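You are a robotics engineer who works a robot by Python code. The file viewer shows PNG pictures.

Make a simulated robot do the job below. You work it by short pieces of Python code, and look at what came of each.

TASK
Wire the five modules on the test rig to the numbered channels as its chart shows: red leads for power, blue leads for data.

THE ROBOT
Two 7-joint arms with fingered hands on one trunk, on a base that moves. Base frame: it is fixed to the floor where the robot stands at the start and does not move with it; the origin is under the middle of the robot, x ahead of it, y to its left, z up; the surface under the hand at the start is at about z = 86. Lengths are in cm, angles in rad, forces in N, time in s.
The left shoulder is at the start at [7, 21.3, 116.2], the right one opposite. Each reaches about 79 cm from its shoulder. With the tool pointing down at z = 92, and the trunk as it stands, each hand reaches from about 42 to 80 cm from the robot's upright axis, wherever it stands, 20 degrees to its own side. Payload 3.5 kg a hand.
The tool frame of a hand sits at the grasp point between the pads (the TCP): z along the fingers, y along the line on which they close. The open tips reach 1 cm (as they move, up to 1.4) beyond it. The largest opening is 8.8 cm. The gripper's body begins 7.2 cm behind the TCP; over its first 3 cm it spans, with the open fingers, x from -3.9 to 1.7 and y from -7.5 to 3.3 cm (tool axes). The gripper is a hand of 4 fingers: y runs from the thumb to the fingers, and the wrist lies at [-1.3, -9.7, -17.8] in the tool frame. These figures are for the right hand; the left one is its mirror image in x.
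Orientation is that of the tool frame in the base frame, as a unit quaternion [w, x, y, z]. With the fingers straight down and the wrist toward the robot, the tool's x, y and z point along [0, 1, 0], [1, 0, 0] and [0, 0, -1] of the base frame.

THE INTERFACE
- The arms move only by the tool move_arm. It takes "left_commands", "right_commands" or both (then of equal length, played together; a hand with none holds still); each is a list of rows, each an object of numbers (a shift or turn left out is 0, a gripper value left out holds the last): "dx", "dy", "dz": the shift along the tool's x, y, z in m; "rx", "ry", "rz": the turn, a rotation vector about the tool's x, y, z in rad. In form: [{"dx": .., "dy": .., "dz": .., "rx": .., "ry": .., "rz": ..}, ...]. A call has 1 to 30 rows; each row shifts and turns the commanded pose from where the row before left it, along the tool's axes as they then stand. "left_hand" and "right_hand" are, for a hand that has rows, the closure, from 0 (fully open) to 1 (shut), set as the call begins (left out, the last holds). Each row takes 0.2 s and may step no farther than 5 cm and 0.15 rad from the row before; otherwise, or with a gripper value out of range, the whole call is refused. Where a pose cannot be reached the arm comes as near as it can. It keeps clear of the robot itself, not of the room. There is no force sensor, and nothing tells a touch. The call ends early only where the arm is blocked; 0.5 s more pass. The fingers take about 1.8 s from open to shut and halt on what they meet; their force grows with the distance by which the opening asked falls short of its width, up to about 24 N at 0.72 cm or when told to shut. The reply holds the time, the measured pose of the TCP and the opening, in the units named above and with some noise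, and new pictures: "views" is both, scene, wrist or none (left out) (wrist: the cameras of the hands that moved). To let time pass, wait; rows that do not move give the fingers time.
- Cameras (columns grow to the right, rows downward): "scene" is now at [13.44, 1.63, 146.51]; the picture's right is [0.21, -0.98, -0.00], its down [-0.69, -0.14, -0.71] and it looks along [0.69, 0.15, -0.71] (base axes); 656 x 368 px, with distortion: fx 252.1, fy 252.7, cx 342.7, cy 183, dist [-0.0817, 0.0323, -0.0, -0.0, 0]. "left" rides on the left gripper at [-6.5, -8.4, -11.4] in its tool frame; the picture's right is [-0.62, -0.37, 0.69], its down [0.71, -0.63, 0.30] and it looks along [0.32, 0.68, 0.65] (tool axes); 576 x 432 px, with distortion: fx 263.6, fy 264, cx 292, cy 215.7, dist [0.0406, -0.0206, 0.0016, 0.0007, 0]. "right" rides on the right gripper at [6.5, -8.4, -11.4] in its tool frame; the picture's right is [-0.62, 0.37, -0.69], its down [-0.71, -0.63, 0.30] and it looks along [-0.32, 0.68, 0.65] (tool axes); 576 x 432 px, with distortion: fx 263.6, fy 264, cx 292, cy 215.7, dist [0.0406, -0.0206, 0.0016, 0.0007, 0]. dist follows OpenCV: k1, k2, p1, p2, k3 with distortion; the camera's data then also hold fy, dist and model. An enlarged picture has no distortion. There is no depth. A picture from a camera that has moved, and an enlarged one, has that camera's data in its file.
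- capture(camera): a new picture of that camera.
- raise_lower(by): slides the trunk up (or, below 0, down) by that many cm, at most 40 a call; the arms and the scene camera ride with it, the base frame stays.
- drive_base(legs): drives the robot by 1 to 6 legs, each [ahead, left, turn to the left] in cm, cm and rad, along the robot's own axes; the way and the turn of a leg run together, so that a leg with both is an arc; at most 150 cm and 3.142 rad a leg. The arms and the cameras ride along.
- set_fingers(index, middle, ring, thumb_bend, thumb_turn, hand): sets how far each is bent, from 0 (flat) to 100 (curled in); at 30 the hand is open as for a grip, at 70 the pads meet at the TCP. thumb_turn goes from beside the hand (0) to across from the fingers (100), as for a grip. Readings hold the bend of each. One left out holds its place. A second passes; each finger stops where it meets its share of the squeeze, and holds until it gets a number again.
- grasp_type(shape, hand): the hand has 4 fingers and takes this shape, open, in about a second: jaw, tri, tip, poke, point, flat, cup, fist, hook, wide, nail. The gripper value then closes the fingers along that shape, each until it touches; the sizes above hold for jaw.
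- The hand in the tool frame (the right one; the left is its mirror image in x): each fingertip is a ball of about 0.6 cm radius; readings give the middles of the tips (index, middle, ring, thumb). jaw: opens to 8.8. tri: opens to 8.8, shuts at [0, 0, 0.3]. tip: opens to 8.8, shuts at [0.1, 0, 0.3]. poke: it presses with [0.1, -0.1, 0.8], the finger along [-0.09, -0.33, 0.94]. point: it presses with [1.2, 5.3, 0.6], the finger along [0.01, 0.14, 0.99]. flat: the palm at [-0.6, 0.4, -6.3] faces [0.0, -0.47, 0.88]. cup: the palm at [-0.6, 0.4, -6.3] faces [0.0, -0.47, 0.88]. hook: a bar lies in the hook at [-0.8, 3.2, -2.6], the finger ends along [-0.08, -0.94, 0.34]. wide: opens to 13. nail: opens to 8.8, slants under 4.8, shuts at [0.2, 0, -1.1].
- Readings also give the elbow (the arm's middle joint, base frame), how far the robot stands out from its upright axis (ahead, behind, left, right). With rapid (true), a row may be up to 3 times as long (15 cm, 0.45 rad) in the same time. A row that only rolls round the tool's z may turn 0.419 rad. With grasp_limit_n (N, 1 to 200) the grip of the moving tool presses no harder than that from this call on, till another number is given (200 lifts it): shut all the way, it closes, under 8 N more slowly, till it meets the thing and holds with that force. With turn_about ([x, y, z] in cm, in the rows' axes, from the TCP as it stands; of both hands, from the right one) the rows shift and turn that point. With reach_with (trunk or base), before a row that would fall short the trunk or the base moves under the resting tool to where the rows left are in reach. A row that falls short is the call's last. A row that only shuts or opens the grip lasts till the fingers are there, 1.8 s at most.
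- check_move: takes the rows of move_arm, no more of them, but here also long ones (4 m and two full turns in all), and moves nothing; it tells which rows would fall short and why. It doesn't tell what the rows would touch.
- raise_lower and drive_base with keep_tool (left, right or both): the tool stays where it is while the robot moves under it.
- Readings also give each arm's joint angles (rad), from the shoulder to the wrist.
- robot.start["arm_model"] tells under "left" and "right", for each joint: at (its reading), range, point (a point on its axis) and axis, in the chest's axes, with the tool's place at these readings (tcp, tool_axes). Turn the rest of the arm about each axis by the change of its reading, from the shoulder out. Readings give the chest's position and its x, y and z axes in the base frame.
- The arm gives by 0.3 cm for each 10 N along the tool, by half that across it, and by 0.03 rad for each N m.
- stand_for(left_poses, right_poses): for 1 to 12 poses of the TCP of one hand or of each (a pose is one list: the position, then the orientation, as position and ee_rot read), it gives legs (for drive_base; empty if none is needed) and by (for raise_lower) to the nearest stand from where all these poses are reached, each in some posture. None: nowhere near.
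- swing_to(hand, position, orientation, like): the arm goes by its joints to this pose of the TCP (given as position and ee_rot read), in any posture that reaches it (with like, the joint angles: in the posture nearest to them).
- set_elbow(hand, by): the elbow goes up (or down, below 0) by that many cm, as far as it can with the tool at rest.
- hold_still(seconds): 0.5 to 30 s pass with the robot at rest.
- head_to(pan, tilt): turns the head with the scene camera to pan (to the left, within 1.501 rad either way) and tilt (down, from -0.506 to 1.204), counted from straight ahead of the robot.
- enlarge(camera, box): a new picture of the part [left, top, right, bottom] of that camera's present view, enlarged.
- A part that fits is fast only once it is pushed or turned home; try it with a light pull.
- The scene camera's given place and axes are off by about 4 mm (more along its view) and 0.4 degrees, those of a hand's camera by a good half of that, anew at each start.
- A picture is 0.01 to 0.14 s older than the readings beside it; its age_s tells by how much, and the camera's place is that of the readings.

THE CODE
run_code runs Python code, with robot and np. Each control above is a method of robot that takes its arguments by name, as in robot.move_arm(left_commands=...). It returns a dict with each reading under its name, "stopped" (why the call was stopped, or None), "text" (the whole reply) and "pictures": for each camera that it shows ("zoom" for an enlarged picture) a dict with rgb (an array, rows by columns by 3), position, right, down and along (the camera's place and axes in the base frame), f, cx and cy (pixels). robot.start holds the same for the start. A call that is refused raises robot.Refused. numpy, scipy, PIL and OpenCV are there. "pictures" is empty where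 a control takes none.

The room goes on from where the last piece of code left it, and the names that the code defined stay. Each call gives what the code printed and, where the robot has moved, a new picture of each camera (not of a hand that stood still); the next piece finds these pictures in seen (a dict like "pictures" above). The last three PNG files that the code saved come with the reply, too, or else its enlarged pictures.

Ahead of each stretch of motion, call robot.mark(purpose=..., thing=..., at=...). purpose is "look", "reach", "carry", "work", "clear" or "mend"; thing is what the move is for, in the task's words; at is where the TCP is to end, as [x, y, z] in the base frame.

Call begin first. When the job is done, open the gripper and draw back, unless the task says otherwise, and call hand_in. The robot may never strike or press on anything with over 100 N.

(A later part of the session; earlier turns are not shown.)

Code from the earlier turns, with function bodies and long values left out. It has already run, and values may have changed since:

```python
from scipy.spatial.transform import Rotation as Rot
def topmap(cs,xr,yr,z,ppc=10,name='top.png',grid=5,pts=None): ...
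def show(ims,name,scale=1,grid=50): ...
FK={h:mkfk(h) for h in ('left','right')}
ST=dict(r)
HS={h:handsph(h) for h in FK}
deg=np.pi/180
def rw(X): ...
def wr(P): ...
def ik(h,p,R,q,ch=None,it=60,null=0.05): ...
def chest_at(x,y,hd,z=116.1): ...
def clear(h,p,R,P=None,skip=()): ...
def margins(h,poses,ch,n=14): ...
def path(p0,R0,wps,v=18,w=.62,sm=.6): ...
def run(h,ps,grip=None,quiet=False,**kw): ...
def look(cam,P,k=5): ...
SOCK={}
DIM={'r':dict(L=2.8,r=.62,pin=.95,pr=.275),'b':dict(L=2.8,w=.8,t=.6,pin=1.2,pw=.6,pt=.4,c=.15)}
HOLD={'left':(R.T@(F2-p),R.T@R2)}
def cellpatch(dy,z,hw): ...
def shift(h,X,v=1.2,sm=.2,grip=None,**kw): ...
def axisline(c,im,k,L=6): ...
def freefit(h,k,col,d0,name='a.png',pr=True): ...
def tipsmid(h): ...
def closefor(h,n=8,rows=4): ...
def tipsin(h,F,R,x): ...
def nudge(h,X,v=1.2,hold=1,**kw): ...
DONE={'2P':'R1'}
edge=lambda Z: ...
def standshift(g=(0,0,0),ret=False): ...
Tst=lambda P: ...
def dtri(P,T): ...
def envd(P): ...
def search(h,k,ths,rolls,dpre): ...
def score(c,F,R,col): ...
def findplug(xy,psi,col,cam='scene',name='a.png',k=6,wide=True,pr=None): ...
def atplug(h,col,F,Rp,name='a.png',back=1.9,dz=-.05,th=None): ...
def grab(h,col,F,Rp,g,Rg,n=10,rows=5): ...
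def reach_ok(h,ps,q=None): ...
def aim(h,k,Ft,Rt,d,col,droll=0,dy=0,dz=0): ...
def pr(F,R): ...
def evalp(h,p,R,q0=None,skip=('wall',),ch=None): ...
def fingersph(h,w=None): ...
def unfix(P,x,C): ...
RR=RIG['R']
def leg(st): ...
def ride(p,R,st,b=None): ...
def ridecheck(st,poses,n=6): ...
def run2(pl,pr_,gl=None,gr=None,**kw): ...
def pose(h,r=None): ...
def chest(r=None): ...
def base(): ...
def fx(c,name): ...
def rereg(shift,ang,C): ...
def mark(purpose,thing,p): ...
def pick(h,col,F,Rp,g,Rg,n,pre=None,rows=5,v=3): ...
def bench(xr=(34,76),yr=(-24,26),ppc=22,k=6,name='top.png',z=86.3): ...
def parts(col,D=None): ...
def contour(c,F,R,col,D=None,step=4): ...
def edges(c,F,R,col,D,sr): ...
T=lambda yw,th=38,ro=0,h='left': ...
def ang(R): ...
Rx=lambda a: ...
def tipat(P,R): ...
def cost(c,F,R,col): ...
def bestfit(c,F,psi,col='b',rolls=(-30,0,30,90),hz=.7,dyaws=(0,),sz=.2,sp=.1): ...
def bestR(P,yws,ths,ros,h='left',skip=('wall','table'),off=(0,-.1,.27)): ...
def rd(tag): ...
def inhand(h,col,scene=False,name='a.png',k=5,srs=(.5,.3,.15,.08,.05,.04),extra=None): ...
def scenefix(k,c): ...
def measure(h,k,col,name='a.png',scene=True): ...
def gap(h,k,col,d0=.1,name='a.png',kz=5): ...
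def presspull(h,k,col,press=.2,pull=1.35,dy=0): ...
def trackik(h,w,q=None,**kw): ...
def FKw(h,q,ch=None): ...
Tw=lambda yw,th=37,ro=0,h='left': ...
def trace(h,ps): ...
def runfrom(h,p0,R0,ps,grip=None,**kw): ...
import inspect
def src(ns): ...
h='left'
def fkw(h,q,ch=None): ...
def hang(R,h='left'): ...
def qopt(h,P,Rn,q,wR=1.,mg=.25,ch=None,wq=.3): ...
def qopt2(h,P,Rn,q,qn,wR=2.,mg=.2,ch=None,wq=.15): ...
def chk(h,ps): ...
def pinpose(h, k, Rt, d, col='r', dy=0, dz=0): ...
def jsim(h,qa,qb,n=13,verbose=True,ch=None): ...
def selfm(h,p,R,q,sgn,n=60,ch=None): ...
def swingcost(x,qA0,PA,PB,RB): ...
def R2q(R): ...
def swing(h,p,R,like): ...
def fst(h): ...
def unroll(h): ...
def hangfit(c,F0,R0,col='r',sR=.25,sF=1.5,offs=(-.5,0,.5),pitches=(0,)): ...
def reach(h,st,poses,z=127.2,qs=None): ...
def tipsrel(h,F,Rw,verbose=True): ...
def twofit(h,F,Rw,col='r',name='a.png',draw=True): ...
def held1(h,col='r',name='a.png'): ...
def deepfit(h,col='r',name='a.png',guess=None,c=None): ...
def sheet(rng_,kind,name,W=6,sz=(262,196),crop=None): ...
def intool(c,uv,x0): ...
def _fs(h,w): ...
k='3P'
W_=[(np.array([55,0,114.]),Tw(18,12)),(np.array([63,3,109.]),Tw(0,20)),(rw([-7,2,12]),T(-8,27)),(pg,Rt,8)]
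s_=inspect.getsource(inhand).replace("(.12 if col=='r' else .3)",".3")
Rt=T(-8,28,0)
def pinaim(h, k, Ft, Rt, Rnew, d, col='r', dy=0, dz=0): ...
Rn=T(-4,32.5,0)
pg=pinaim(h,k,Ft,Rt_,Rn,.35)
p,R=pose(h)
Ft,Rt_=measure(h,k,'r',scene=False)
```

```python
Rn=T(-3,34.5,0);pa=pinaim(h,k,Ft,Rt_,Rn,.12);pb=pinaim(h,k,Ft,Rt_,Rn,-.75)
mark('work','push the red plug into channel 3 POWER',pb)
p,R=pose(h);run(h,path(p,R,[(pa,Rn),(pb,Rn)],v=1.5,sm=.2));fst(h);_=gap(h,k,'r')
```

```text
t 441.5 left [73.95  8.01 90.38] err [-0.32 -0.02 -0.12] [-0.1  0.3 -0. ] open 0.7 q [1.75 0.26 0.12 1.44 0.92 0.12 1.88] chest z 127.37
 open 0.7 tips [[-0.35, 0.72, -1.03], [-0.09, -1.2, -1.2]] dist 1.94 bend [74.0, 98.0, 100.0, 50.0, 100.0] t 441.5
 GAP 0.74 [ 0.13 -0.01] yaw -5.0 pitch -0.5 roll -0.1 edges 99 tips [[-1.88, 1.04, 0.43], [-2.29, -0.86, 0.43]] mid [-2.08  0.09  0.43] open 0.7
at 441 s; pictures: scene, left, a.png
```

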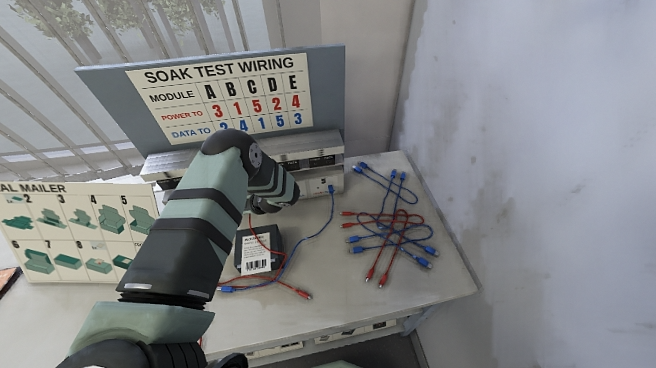

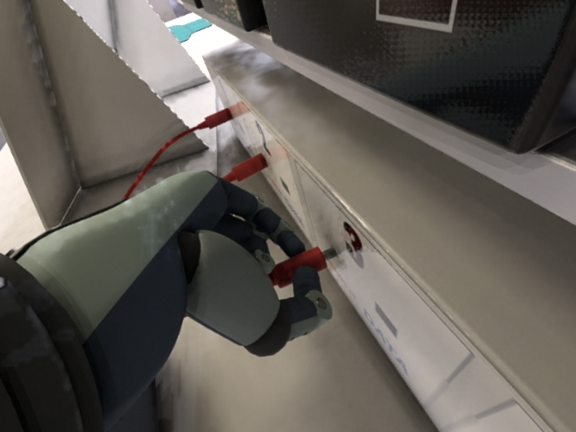

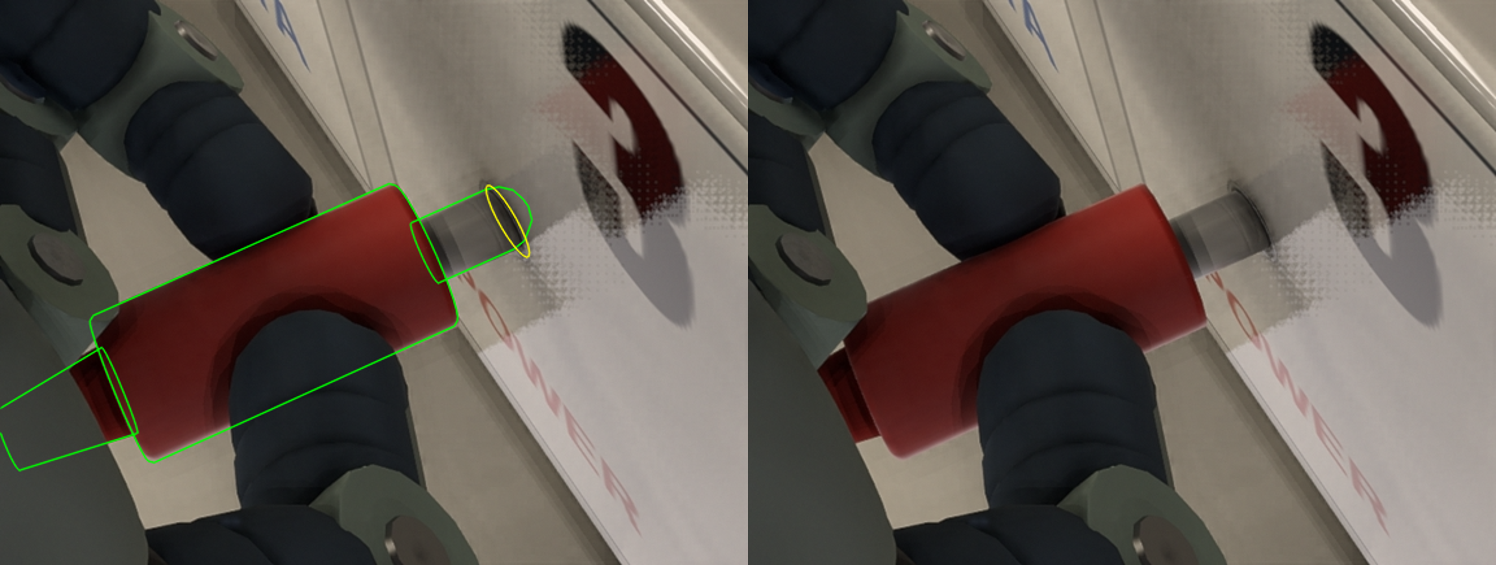

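```python
def about(h,X,Rn,c=None):
    p,R=pose(h);c=tipsmid(h) if c is None else c;return c+RR@np.array(X,float)-Rn@(R.T@(c-p))
p,R=pose(h);Rn=Rot.from_rotvec(RR@np.array([0,-3*deg,2*deg])).as_matrix()@R
run(h,path(p,R,[(about(h,[-.05,-.2,0],Rn),Rn)],v=1.2,sm=.2),quiet=True)
nudge(h,[.55,-.03,0],v=1.2,hold=1,grip=1.0,grasp_limit_n=13);fst(h);_=gap(h,k,'r')
```

```text
t 443.3 left [74.41  7.96 90.4 ] err [-0.27 -0.14 -0.06] [-0.2  0.2  0.1] open 0.5 q [1.72 0.24 0.14 1.4  0.96 0.12 1.94] chest z 127.21
 open 0.5 tips [[-0.35, 0.72, -1.03], [-0.02, -1.21, -1.07]] dist 1.96 bend [74.0, 100.0, 100.0, 50.0, 100.0] t 443.3
 GAP 0.56 [ 0.05 -0.04] yaw -1.1 pitch 1.9 roll 0.0 edges 106 tips [[-1.39, 0.95, 0.45], [-1.71, -0.98, 0.28]] mid [-1.55 -0.02  0.36] open 0.5
at 443 s; pictures: scene, left, a.png
```

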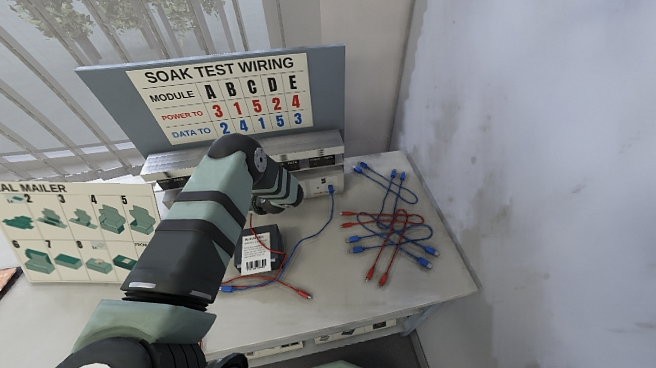

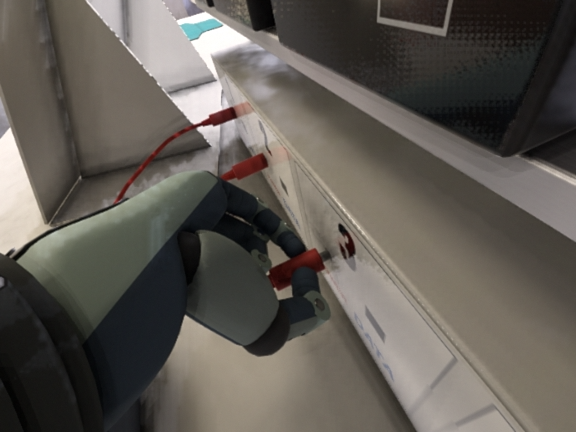

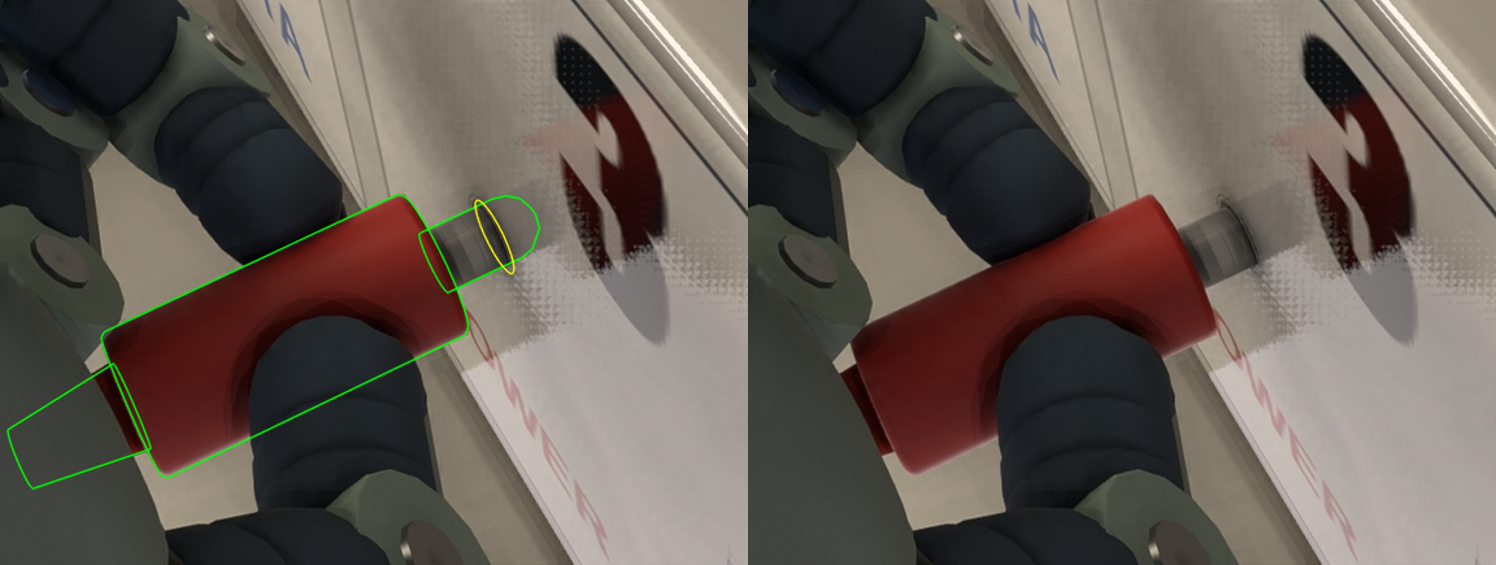

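```python
p,R=pose(h);print(hang(R),clear(h,p,R));c0=fx(robot.capture(camera='left')['pictures']['left'],'left');print('cam',wr(c0['position']))
cS=look('scene',[c0['position']],6);show([cS],'a.png',scale=1.6,grid=0)
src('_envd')
```

```text
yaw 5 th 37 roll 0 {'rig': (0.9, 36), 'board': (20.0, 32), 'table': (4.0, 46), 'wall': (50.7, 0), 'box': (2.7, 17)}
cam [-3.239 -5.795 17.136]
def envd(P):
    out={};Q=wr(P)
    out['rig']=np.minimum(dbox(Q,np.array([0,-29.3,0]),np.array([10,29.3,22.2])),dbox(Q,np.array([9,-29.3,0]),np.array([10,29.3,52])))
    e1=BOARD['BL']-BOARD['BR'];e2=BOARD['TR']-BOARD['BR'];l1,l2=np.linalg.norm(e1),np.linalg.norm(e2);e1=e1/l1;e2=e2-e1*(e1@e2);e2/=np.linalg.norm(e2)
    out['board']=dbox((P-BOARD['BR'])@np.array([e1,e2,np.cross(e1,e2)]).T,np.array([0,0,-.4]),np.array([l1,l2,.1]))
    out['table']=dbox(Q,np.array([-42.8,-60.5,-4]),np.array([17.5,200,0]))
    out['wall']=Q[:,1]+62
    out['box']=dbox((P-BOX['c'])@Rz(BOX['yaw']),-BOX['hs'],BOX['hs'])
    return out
at 443 s; pictures: a.png
```

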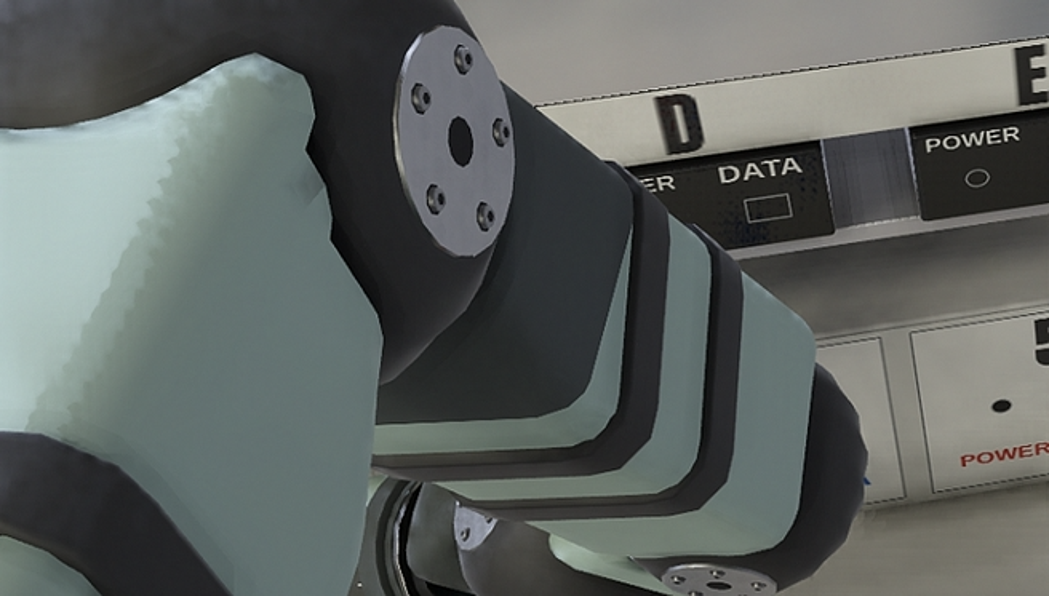

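```python
p,R=pose(h);Rn=T(0,27,0);pb=about(h,[-.45-1.95,0,-.3],Rn)
ps=[(p+RR@[-.4,0,0],R)]*1
run(h,ps,quiet=True)
p,R=pose(h);Rn=T(0,27,0);pb=about(h,[-2.35,0,-.3],Rn)
run(h,[(p,R)]*2+path(p,R,[(pb,Rn)],v=3.5,sm=.2),grip=.78);fst(h);F_,R_,x=gap(h,k,'r',kz=4)
```

```text
t 446.4 left [71.88  7.59 90.07] err [-0.01 -0.08  0.03] [-0.  -0.1  0. ] open 2.01 q [ 1.78  0.26  0.15  1.46  0.95 -0.01  1.83] chest z 127.32
 open 2.01 tips [[-0.24, 1.61, -1.0], [-0.16, -1.73, -1.13]] dist 3.34 bend [71.0, 93.0, 95.0, 50.0, 100.0] t 446.4
 GAP 0.57 [ 0.05 -0.07] yaw -0.5 pitch 2.7 roll 0.0 edges 128 tips [[-3.98, 1.75, -0.04], [-4.11, -1.59, 0.04]] mid [-4.05  0.08  0.  ] open 2.01
at 447 s; pictures: scene, left, a.png
```

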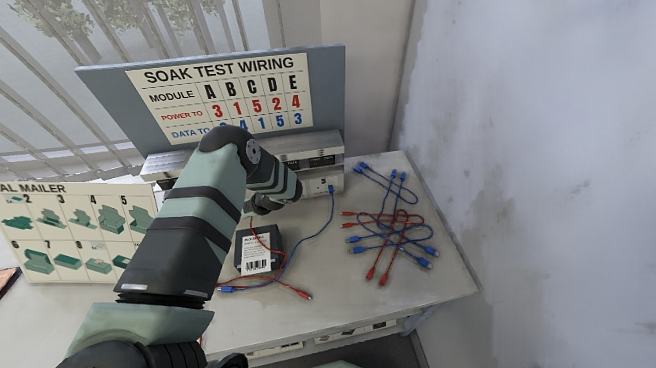

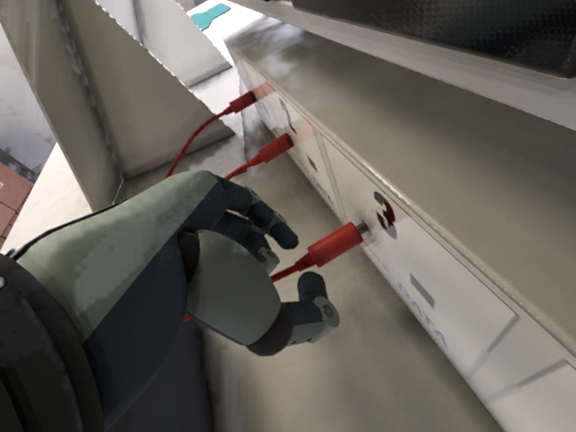

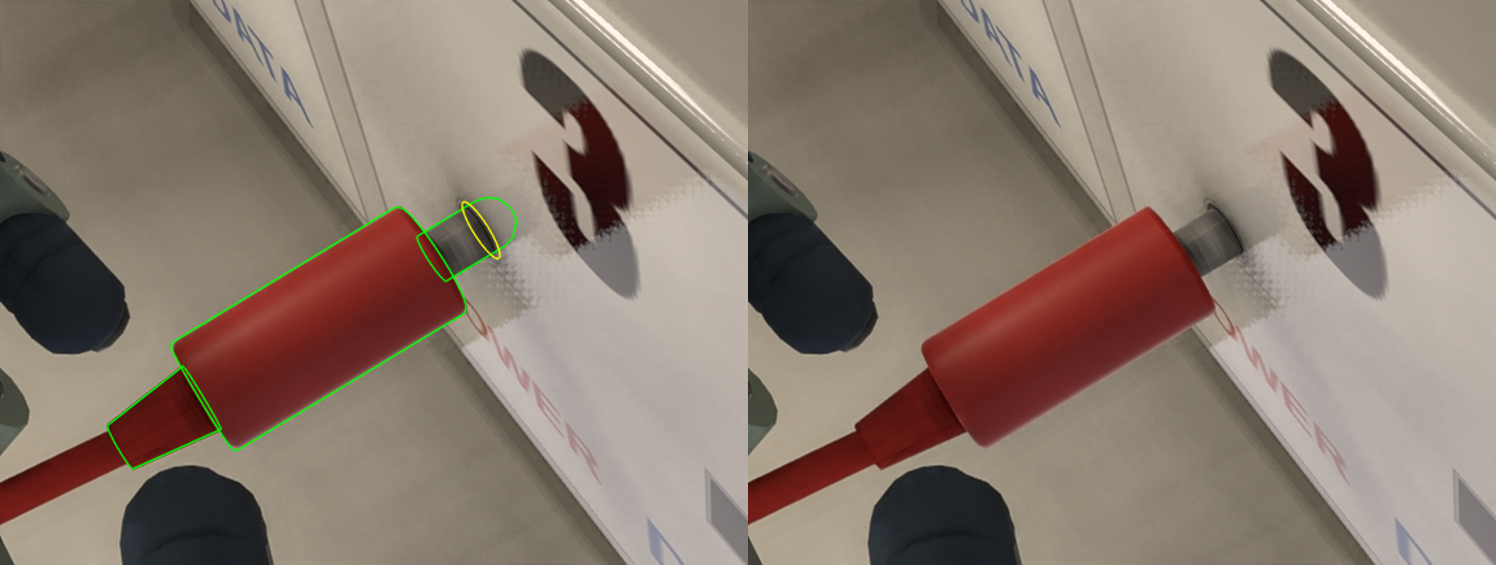

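```python
p,R=pose(h);a_=p+RR@[0,.08,-.1];b_=p+RR@[1.45,.05,-.05]
run(h,[(a_,R)]*4,grip=.95,grasp_limit_n=10,quiet=True);fst(h)
p,R=pose(h);run(h,path(p,R,[(p+RR@[1.4,-.05,0],R)],v=1.5,sm=.2));fst(h);F_,R_,x=gap(h,k,'r',kz=4)
```

```text
open 0.53 tips [[-0.31, 0.56, -0.97], [-0.15, -1.03, -1.16]] dist 1.61 bend [74.0, 93.0, 95.0, 50.0, 100.0] t 447.8
t 449.5 left [72.43  7.68 89.88] err [-0.85 -0.03 -0.08] [-0.2  0.5  0.3] open 0.52 q [ 1.76  0.26  0.15  1.4   0.94 -0.04  1.8 ] chest z 127.25
 open 0.52 tips [[-0.28, 0.91, -1.04], [0.15, -0.89, -1.23]] dist 1.86 bend [74.0, 93.0, 95.0, 50.0, 100.0] t 449.5
 GAP 0.56 [ 0.02 -0.1 ] yaw 1.4 pitch 5.4 roll 0.0 edges 82 tips [[-3.38, 1.18, -0.09], [-3.85, -0.62, -0.13]] mid [-3.61  0.28 -0.11] open 0.52
at 449 s; pictures: scene, right, left, a.png
```

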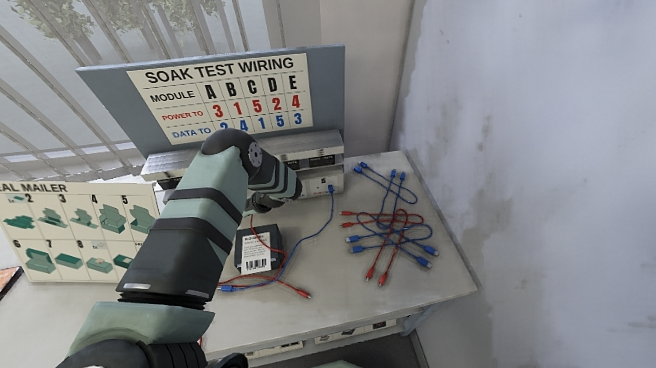

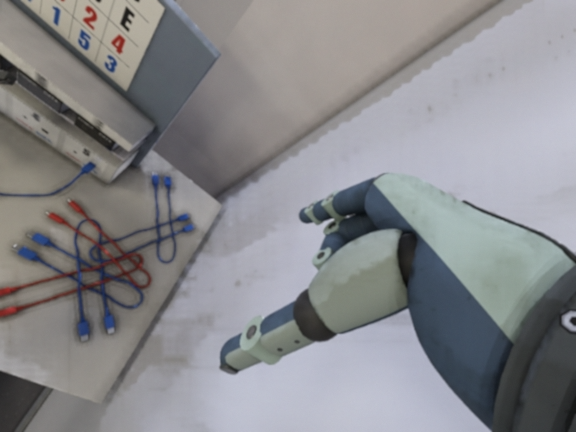

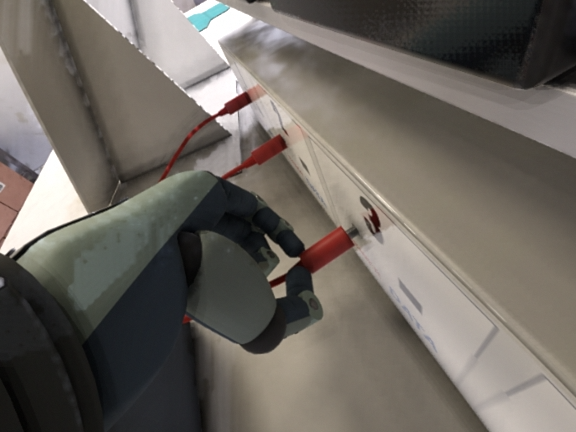

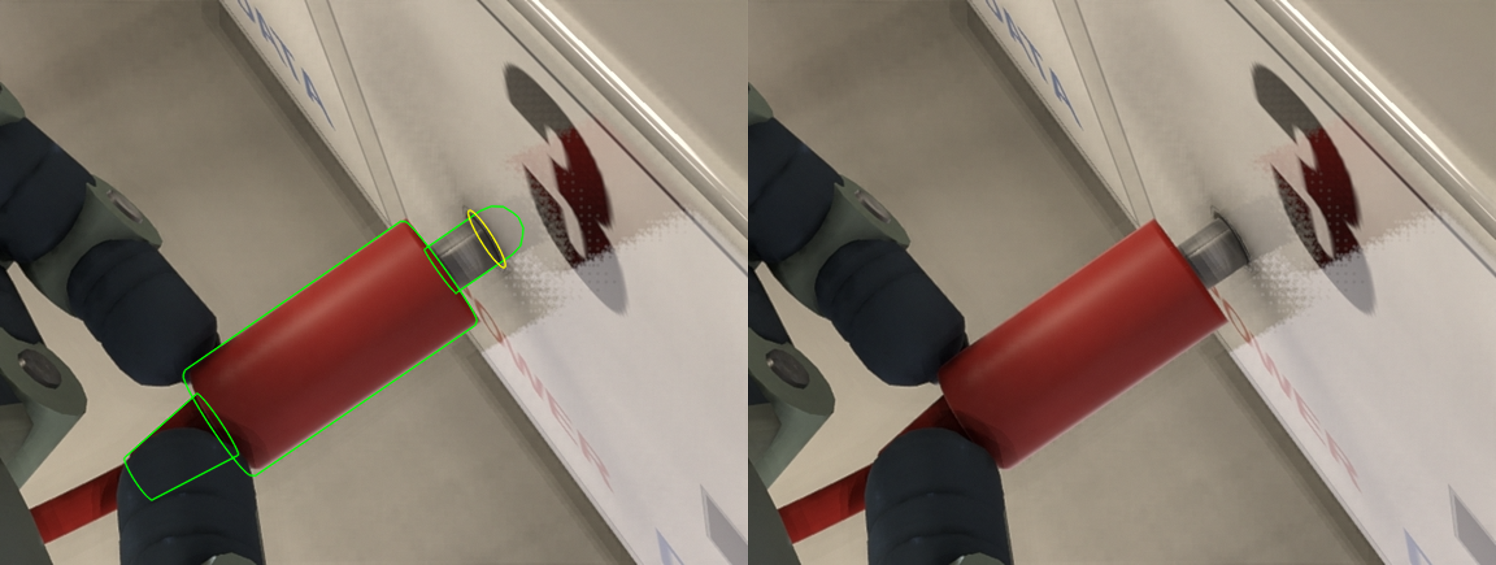

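```python
nudge(h,[0,-.12,.38],v=.8,hold=1);fst(h);F_,R_,x=gap(h,k,'r',kz=4)
```

```text
t 450.6 left [72.45  7.49 90.24] err [ 0.01 -0.07 -0.02] [ 0.1  0.  -0. ] open 0.53 q [ 1.76  0.26  0.15  1.4   0.94 -0.04  1.79] chest z 127.25
 open 0.53 tips [[-0.26, 0.81, -0.98], [-0.3, -0.81, -1.24]] dist 1.64 bend [74.0, 93.0, 95.0, 52.0, 100.0] t 450.6
 GAP -0.03 [ 0.03 -0.03] yaw -1.1 pitch 1.0 roll 0.0 edges 124 tips [[-3.39, 0.77, 0.12], [-3.47, -0.85, 0.37]] mid [-3.43 -0.04  0.25] open 0.53
at 451 s; pictures: scene, a.png
```

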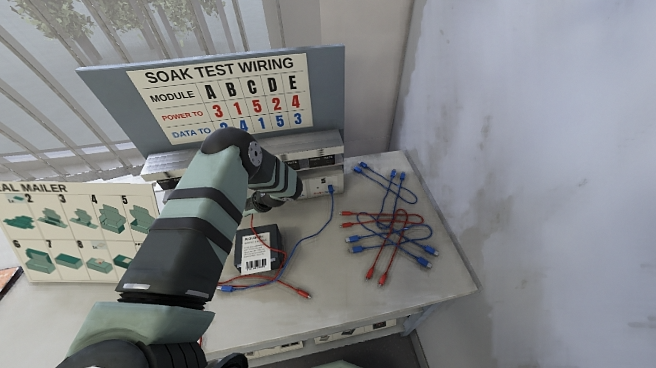

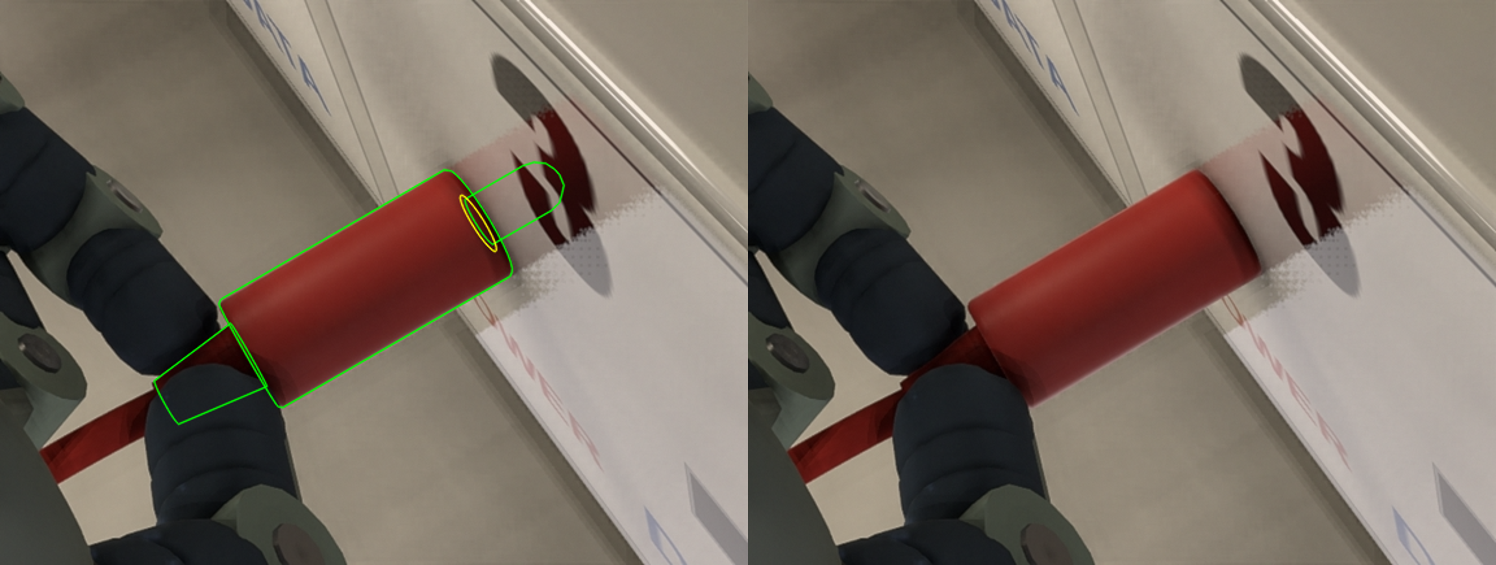

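```python
p,R=pose(h);print(hang(R),clear(h,p,R));c0=fx(robot.capture(camera='left')['pictures']['left'],'left');print('cam',wr(c0['position']));print(ST['text'])
q=np.array(ST['left_joint angles']);cp,cR=chest();pp,R_,P_,A=FK[h](q);P_=P_@cR.T+cp;print(wr(P_).round(1))
show([c0],'a.png',scale=1.5,grid=0)
```

```text
yaw 6 th 27 roll 0 {'rig': (0.3, 36), 'board': (19.7, 32), 'table': (4.4, 46), 'wall': (50.3, 0), 'box': (3.7, 32)}
cam [-2.607 -6.075 17.144]
time: 450.6
left_position: [72.45, 7.49, 90.24]
left_ee_rot: [0.23, -0.049, 0.972, 0.013]
left_opening: 0.53
left_shape: nail
left_bend: [74.0, 93.0, 95.0, 52.0, 100.0]
left_fingertips: [[-0.26, 0.81, -0.98], [0.66, -0.34, -4.06], [2.09, -0.63, -4.61], [-0.3, -0.81, -1.24]]
left_joint angles: [1.763, 0.26, 0.15, 1.398, 0.937, -0.042, 1.794]
left_elbow: [52.49, -1.75, 129.8]
right_position: [50.68, -41.53, 153.38]
right_ee_rot: [0.0, 0.727, 0.687, -0.002]
right_opening: 8.54
right_shape: tip
right_bend: [31.0, 93.0, 95.0, 33.0, 97.0]
right_fingertips: [[0.0, 4.82, 0.16], [-0.79, -0.3, -3.98], [-2.14, -0.5, -4.66], [-0.02, -5.05, 0.11]]
right_joint angles: [2.737, -0.007, 0.204, 0.585, -0.728, -1.51, 0.545]
right_elbow: [19.35, -40.45, 153.26]
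left joints allow a turn about the tool's z of: [4.887, -2.443]
trunk travel left (down, up): [-83.5, 0.5]
robot x, y, heading: [8.17, -13.5, -0.416]
stands out: [57.5, 26.5, 48.8, 26.8]
chest position: [8.32, -13.47, 127.25]
chest axes: [[0.9144, -0.4049, -0.0008], [0.4049, 0.9144, 0.0011], [0.0003, -0.0013, 1.0]]
head pan, tilt: [0.3, 0.848]
[[-56.   -3.   41.2]
 [-52.7   2.9  41.2]
 [-44.3   0.7  42.9]
 [-24.3  -5.1  43.9]
 [-15.2 -11.8  24.6]
 [-12.3  -7.5  19.6]
 [-10.4  -4.2  15.6]]
at 451 s; pictures: a.png
```

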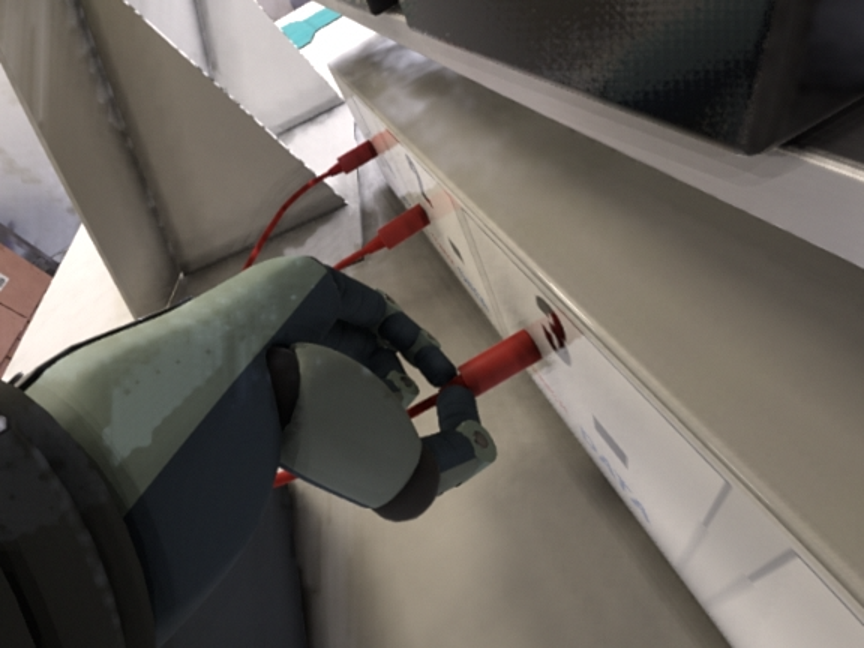

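```python
p,R=pose(h);mark('work','light pull on the red plug in channel 3 POWER',p+RR@[-1,0,0])
run(h,path(p,R,[(p+RR@[-.8,0,-.22],R)],v=1.5,sm=.2),grip=1.0,grasp_limit_n=8);fst(h)
p,R=pose(h);run(h,path(p,R,[(p+RR@[-.9,0,0],R)],v=1.5,sm=.2));fst(h);F_,R_,x=gap(h,k,'r',kz=4)
```

```text
t 451.9 left [72.56  7.67 90.14] err [0.91 0.26 0.12] [ 0.1 -0.6 -0.2] open 0.32 q [ 1.77  0.26  0.15  1.42  0.94 -0.02  1.81] chest z 127.31
 open 0.32 tips [[-0.32, 0.73, -1.15], [-0.13, -0.82, -1.2]] dist 1.56 bend [75.0, 99.0, 100.0, 50.0, 100.0] t 451.9
t 453.2 left [71.73  7.58 90.11] err [ 0.07  0.   -0.03] [-0.   0.1  0. ] open 0.28 q [ 1.78  0.26  0.16  1.47  0.95 -0.    1.84] chest z 127.31
 open 0.28 tips [[-0.33, 0.61, -1.15], [-0.22, -0.61, -1.2]] dist 1.23 bend [75.0, 98.0, 100.0, 52.0, 100.0] t 453.2
 GAP -0.01 [ 0.04 -0.03] yaw -0.7 pitch 1.5 roll 0.0 edges 138 tips [[-4.07, 0.74, 0.24], [-4.19, -0.48, 0.24]] mid [-4.13  0.13  0.24] open 0.28
at 453 s; pictures: scene, right, left, a.png
```

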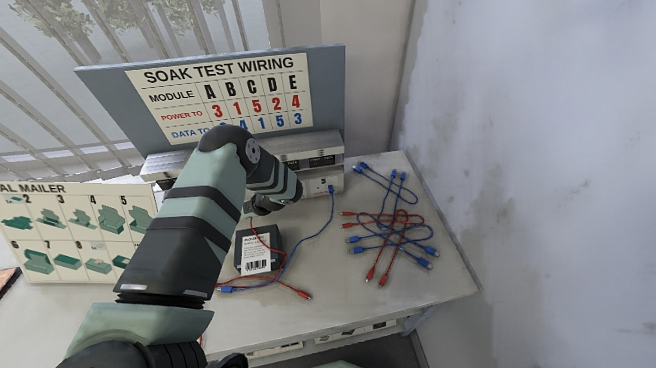

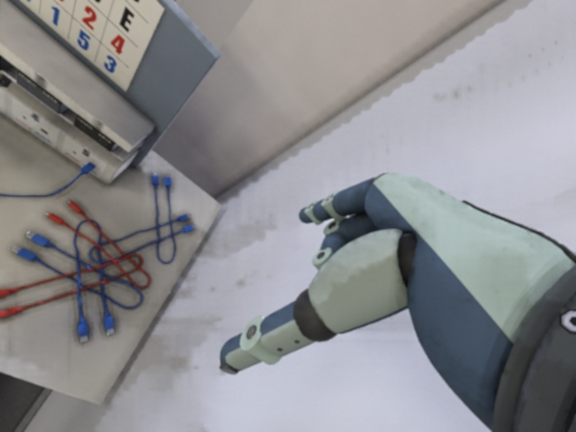

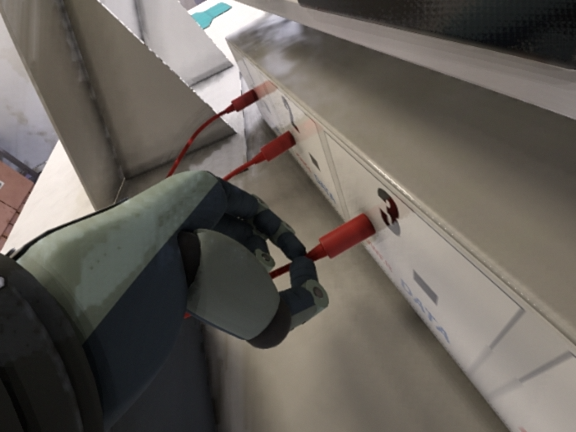

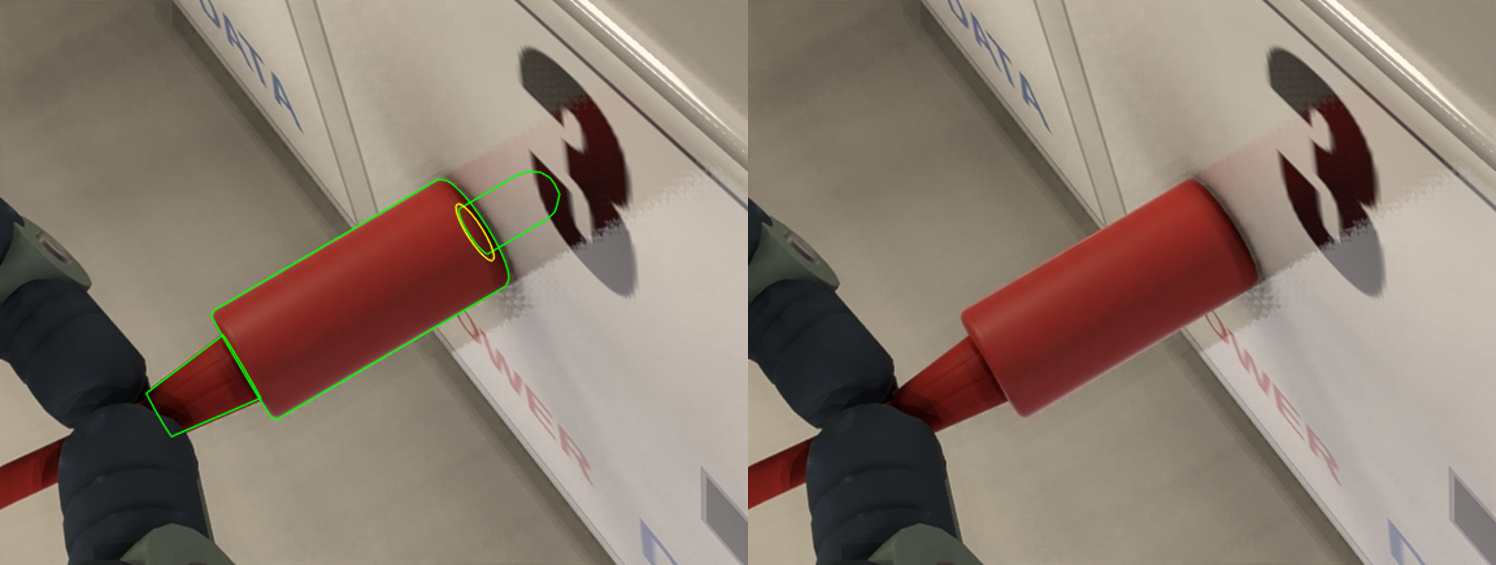

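```python
DONE['3P']='R2'
for hh in ('left','right'): HS[hh][36,3]=2.55
csP=bench((42,96),(-53,-17),ppc=30,k=6,name='top.png')
topmap(csP,(53,72),(-51,-23),86.35,ppc=50,name='a.png')
```

```text
at 453 s; pictures: top.png, a.png
```

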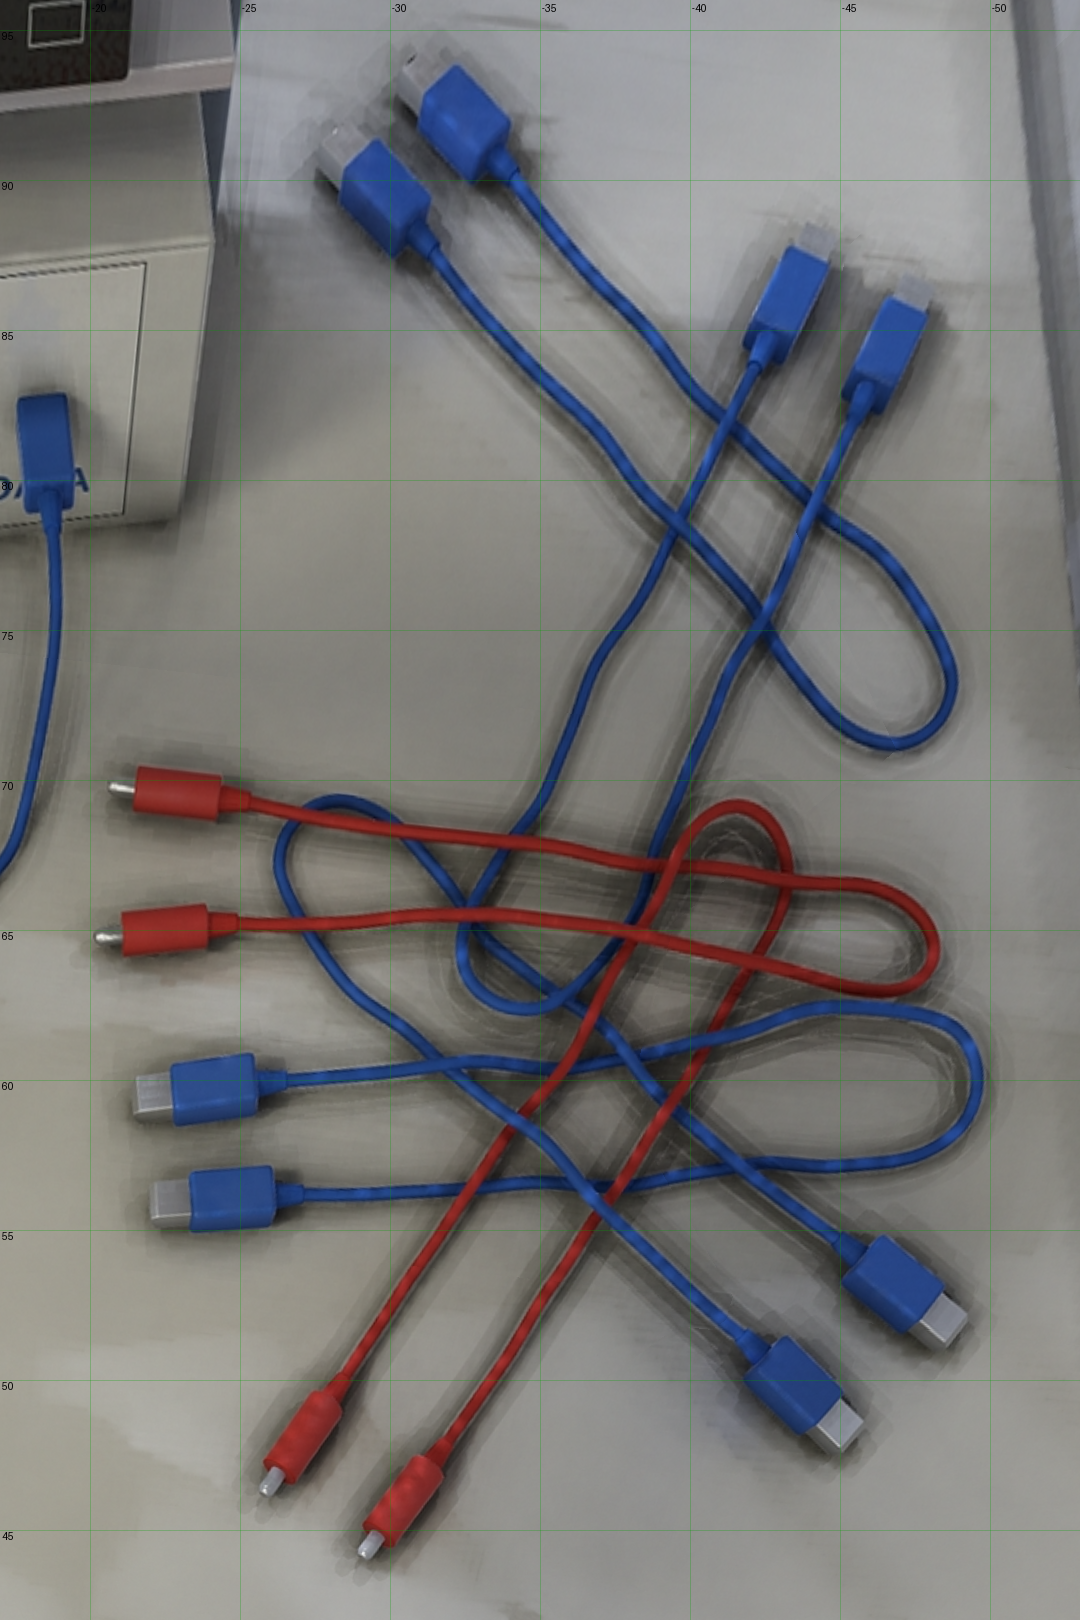

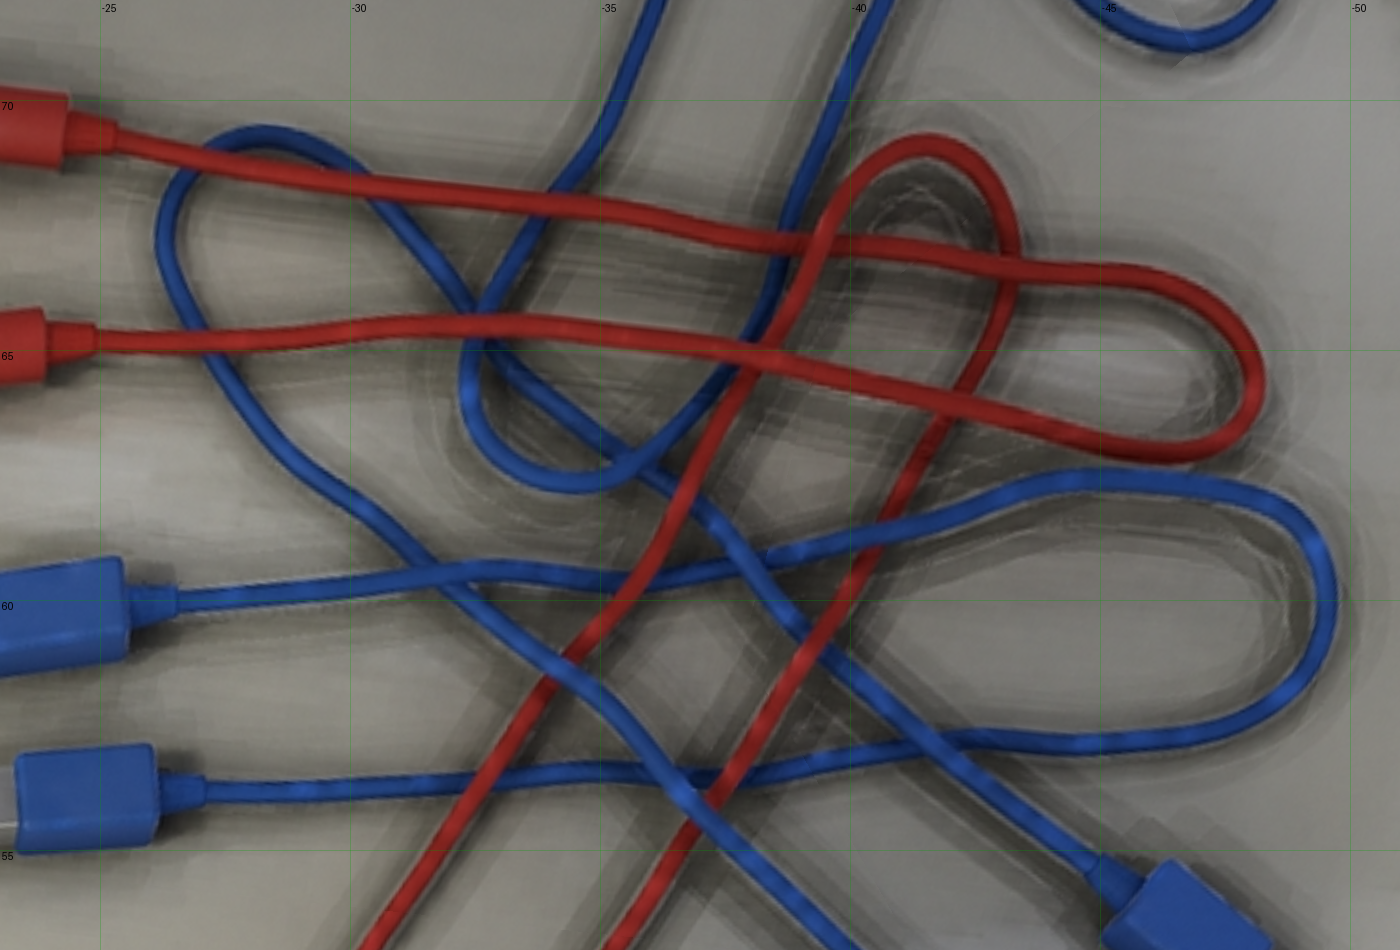

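```python
PILE={'R4a':(69.5,-23,85),'R4b':(65,-22.7,96),'R5a':(48.3,-27,148),'R5b':(46,-30.4,147),'B2a':(59.6,-24.3,97),'B2b':(56,-24.8,93),'B3a':(53.2,-46.7,-128),'B3b':(50,-43.5,-133),'B4a':(85.8,-43.3,-26),'B4b':(84.3,-46.5,-27),'B5a':(89.2,-29.7,42),'B5b':(91.7,-32.4,42)}
def tab(h,st,z,ths=(12,33)):
    ch=chest_at(*st,z);out=[]
    for th in ths:
        m=margins(h,[(np.array([x,y,86.9]),Tw(a,th,0,h)) for x,y,a in PILE.values()],ch,n=16)
        out.append('th%d: '%th+' '.join('%s(%.1f)'%(k_,v) for k_,v in zip(PILE,m) if v>.08))
    ks=['1D','2D','3D','4P','4D','5P'];m=margins(h,[(rw(SOCK[k_]+[-2,0,0]),T(0,36,0,h)) for k_ in ks],ch,n=16);out.append('low: '+' '.join('%s(%.1f)'%(k_,v) for k_,v in zip(ks,m) if v>.08))
    ks=['BP','BD','CP','CD','DP','DD','EP','ED'];m=margins(h,[(rw(SOCK[k_]+[-2,0,0]),T(0,20,0,h)) for k_ in ks],ch,n=16);out.append('up: '+' '.join('%s(%.1f)'%(k_,v) for k_,v in zip(ks,m) if v>.08))
    print(h,st,z);print('   '+'\n   '.join(out))
for hh,st,z in (('left',(8.2,-13.5,-.416),127.2),('left',(8.2,-13.5,-.416),116),('left',(8.2,-13.5,-.75),120),('right',(8.2,-13.5,-.416),120),('right',(8.2,-13.5,0),120),('right',(8.2,-12,.3),120),('right',(8,-8,.55),122)):
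    tab(hh,st,z)
```

```text
left (8.2, -13.5, -0.416) 127.2
   th12: R5a(0.5) R5b(0.7) B2b(0.3) B3a(0.4) B3b(0.5)
   th33: R5a(0.5) R5b(0.4) B3a(0.5) B3b(0.7)
   low: 1D(0.9) 2D(0.7) 3D(0.5) 4P(0.4) 4D(0.3) 5P(0.2)
   up: BP(0.7) BD(0.7) CP(0.6) CD(0.5) DP(0.4) DD(0.3) EP(0.2)
left (8.2, -13.5, -0.416) 116
   th12: R5a(0.8) R5b(0.7) B2a(0.4) B2b(0.3) B3a(0.4) B3b(0.5)
   th33: R5a(0.7) R5b(0.6) B3a(0.6) B3b(0.6)
   low: 1D(0.7) 2D(0.7) 3D(0.5) 4P(0.4) 4D(0.3) 5P(0.1)
   up: BP(0.5) BD(0.5) CP(0.5) CD(0.4) DP(0.3) DD(0.2) EP(0.1)
left (8.2, -13.5, -0.75) 120
   th12: R4a(0.2) R4b(0.5) R5a(0.6) R5b(0.6) B2a(0.5) B2b(0.7) B3a(0.8) B3b(0.7)
   th33: R5a(0.9) R5b(0.9) B2a(0.4) B2b(0.5) B3a(0.8) B3b(0.6)
   low: 1D(0.7) 2D(0.6) 3D(0.6) 4P(0.6) 4D(0.5) 5P(0.5)
   up: BP(0.6) BD(0.6) CP(0.4) CD(0.5) DP(0.6) DD(0.6) EP(0.5) ED(0.4)
right (8.2, -13.5, -0.416) 120
   th12: R4a(0.1) R4b(0.4) R5a(0.8) R5b(0.7) B2a(0.5) B2b(0.6) B3b(0.3)
   th33: R4a(0.3) R4b(0.5) R5a(0.7) R5b(0.8) B2a(0.7) B2b(0.8)
   low: 
   up: 
right (8.2, -13.5, 0) 120
   th12: R4a(0.8) R4b(0.9) R5a(0.5) R5b(0.4) B2a(0.7) B2b(0.5) B3a(0.6) B3b(0.7)
   th33: R4a(1.1) R4b(0.9) R5a(0.8) R5b(0.7) B2a(0.7) B2b(0.5) B3a(0.3) B3b(0.5)
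   low: 5P(0.1)
   up: ED(0.1)
right (8.2, -12, 0.3) 120
   th12: R4a(0.8) R4b(0.6) R5a(0.3) R5b(0.3) B2a(0.4) B2b(0.3) B3a(0.7) B3b(0.7)
   th33: R4a(0.8) R4b(0.7) R5a(0.6) R5b(0.6) B2a(0.5) B3a(0.6) B3b(0.7) B5a(0.7) B5b(0.2)
   low: 4P(0.3) 4D(0.2) 5P(0.2)
   up: EP(0.1) ED(0.3)
right (8, -8, 0.55) 122
   th12: R4a(0.6) R4b(0.5) R5a(0.4) R5b(0.4) B2a(0.4) B2b(0.2) B3a(0.5) B3b(0.5) B5a(0.7)
   th33: R4a(0.8) R4b(0.7) R5a(0.6) R5b(0.6) B2a(0.5) B2b(0.4) B3a(0.7) B3b(0.8) B4b(0.2) B5a(1.0) B5b(0.7)
   low: 3D(0.1) 4P(0.3) 4D(0.4) 5P(0.5)
   up: DP(0.3) DD(0.4) EP(0.5) ED(0.5)
at 453 s; pictures: none, as the robot has not moved
```

```python
for hh,st,z in (('left',(7.5,-11.5,-.75),122),('left',(7.5,-11.5,-.9),122),('left',(7.5,-11.5,-.9),112)):
    tab(hh,st,z,ths=(14,33))
p,R=pose('right');st=(7.5,-11.5,-.85);ch=chest_at(*st,127.2);print(evalp('right',p,R,ch=ch,skip=()))
q,e,P_=ik('right',p,R,np.array(ST['right_joint angles']),ch,it=60,null=.1);print(wr(P_).round(0))
```

```text
left (7.5, -11.5, -0.75) 122
   th14: R4b(0.4) R5a(0.8) R5b(0.8) B2a(0.7) B2b(0.6) B3a(0.8) B3b(0.8)
   th33: R5a(1.0) R5b(1.0) B2a(0.2) B2b(0.4) B3a(0.9) B3b(0.8)
   low: 1D(0.7) 2D(0.7) 3D(0.7) 4P(0.5) 4D(0.5) 5P(0.4)
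   up: BP(0.7) BD(0.6) CP(0.6) CD(0.6) DP(0.5) DD(0.6) EP(0.4) ED(0.4)
left (7.5, -11.5, -0.9) 122
   th14: R4a(0.2) R4b(0.6) R5a(0.6) R5b(0.7) B2a(0.8) B2b(0.6) B3a(0.8) B3b(0.6)
   th33: R4b(0.2) R5a(0.9) R5b(0.9) B2a(0.4) B2b(0.6) B3a(0.8) B3b(0.6)
   low: 1D(0.7) 2D(0.6) 3D(0.6) 4P(0.7) 4D(0.6) 5P(0.5)
   up: BP(0.7) BD(0.6) CP(0.6) CD(0.6) DP(0.6) DD(0.7) EP(0.5) ED(0.5)
left (7.5, -11.5, -0.9) 112
   th14: R4b(0.5) R5a(0.5) R5b(0.5) B2a(0.7) B2b(0.7) B3a(0.7) B3b(0.5)
   th33: R4b(0.2) R5a(0.7) R5b(0.7) B2a(0.4) B2b(0.5) B3a(0.6) B3b(0.5)
   low: 1D(0.6) 2D(0.4) 3D(0.5) 4P(0.6) 4D(0.6) 5P(0.5)
   up: BP(0.7) BD(0.6) CP(0.5) CD(0.4) DP(0.4) DD(0.5) EP(0.5) ED(0.4)
(np.float64(5.43250708246322), 0.010000000000000009, {'rig': (42.2, 40), 'board': (77.8, 53), 'table': (52.9, 54), 'wall': (13.0, 17), 'box': (62.4, 54)}, array([ 2.497, -0.391,  0.62 ,  0.095,  0.005, -1.634, -0.146]))
[[-77. -24.  41.]
 [-82. -28.  41.]
 [-77. -30.  48.]
 [-62. -35.  61.]
 [-48. -40.  78.]
 [-43. -42.  83.]
 [-40. -42.  79.]]
at 453 s; pictures: none, as the robot has not moved
```

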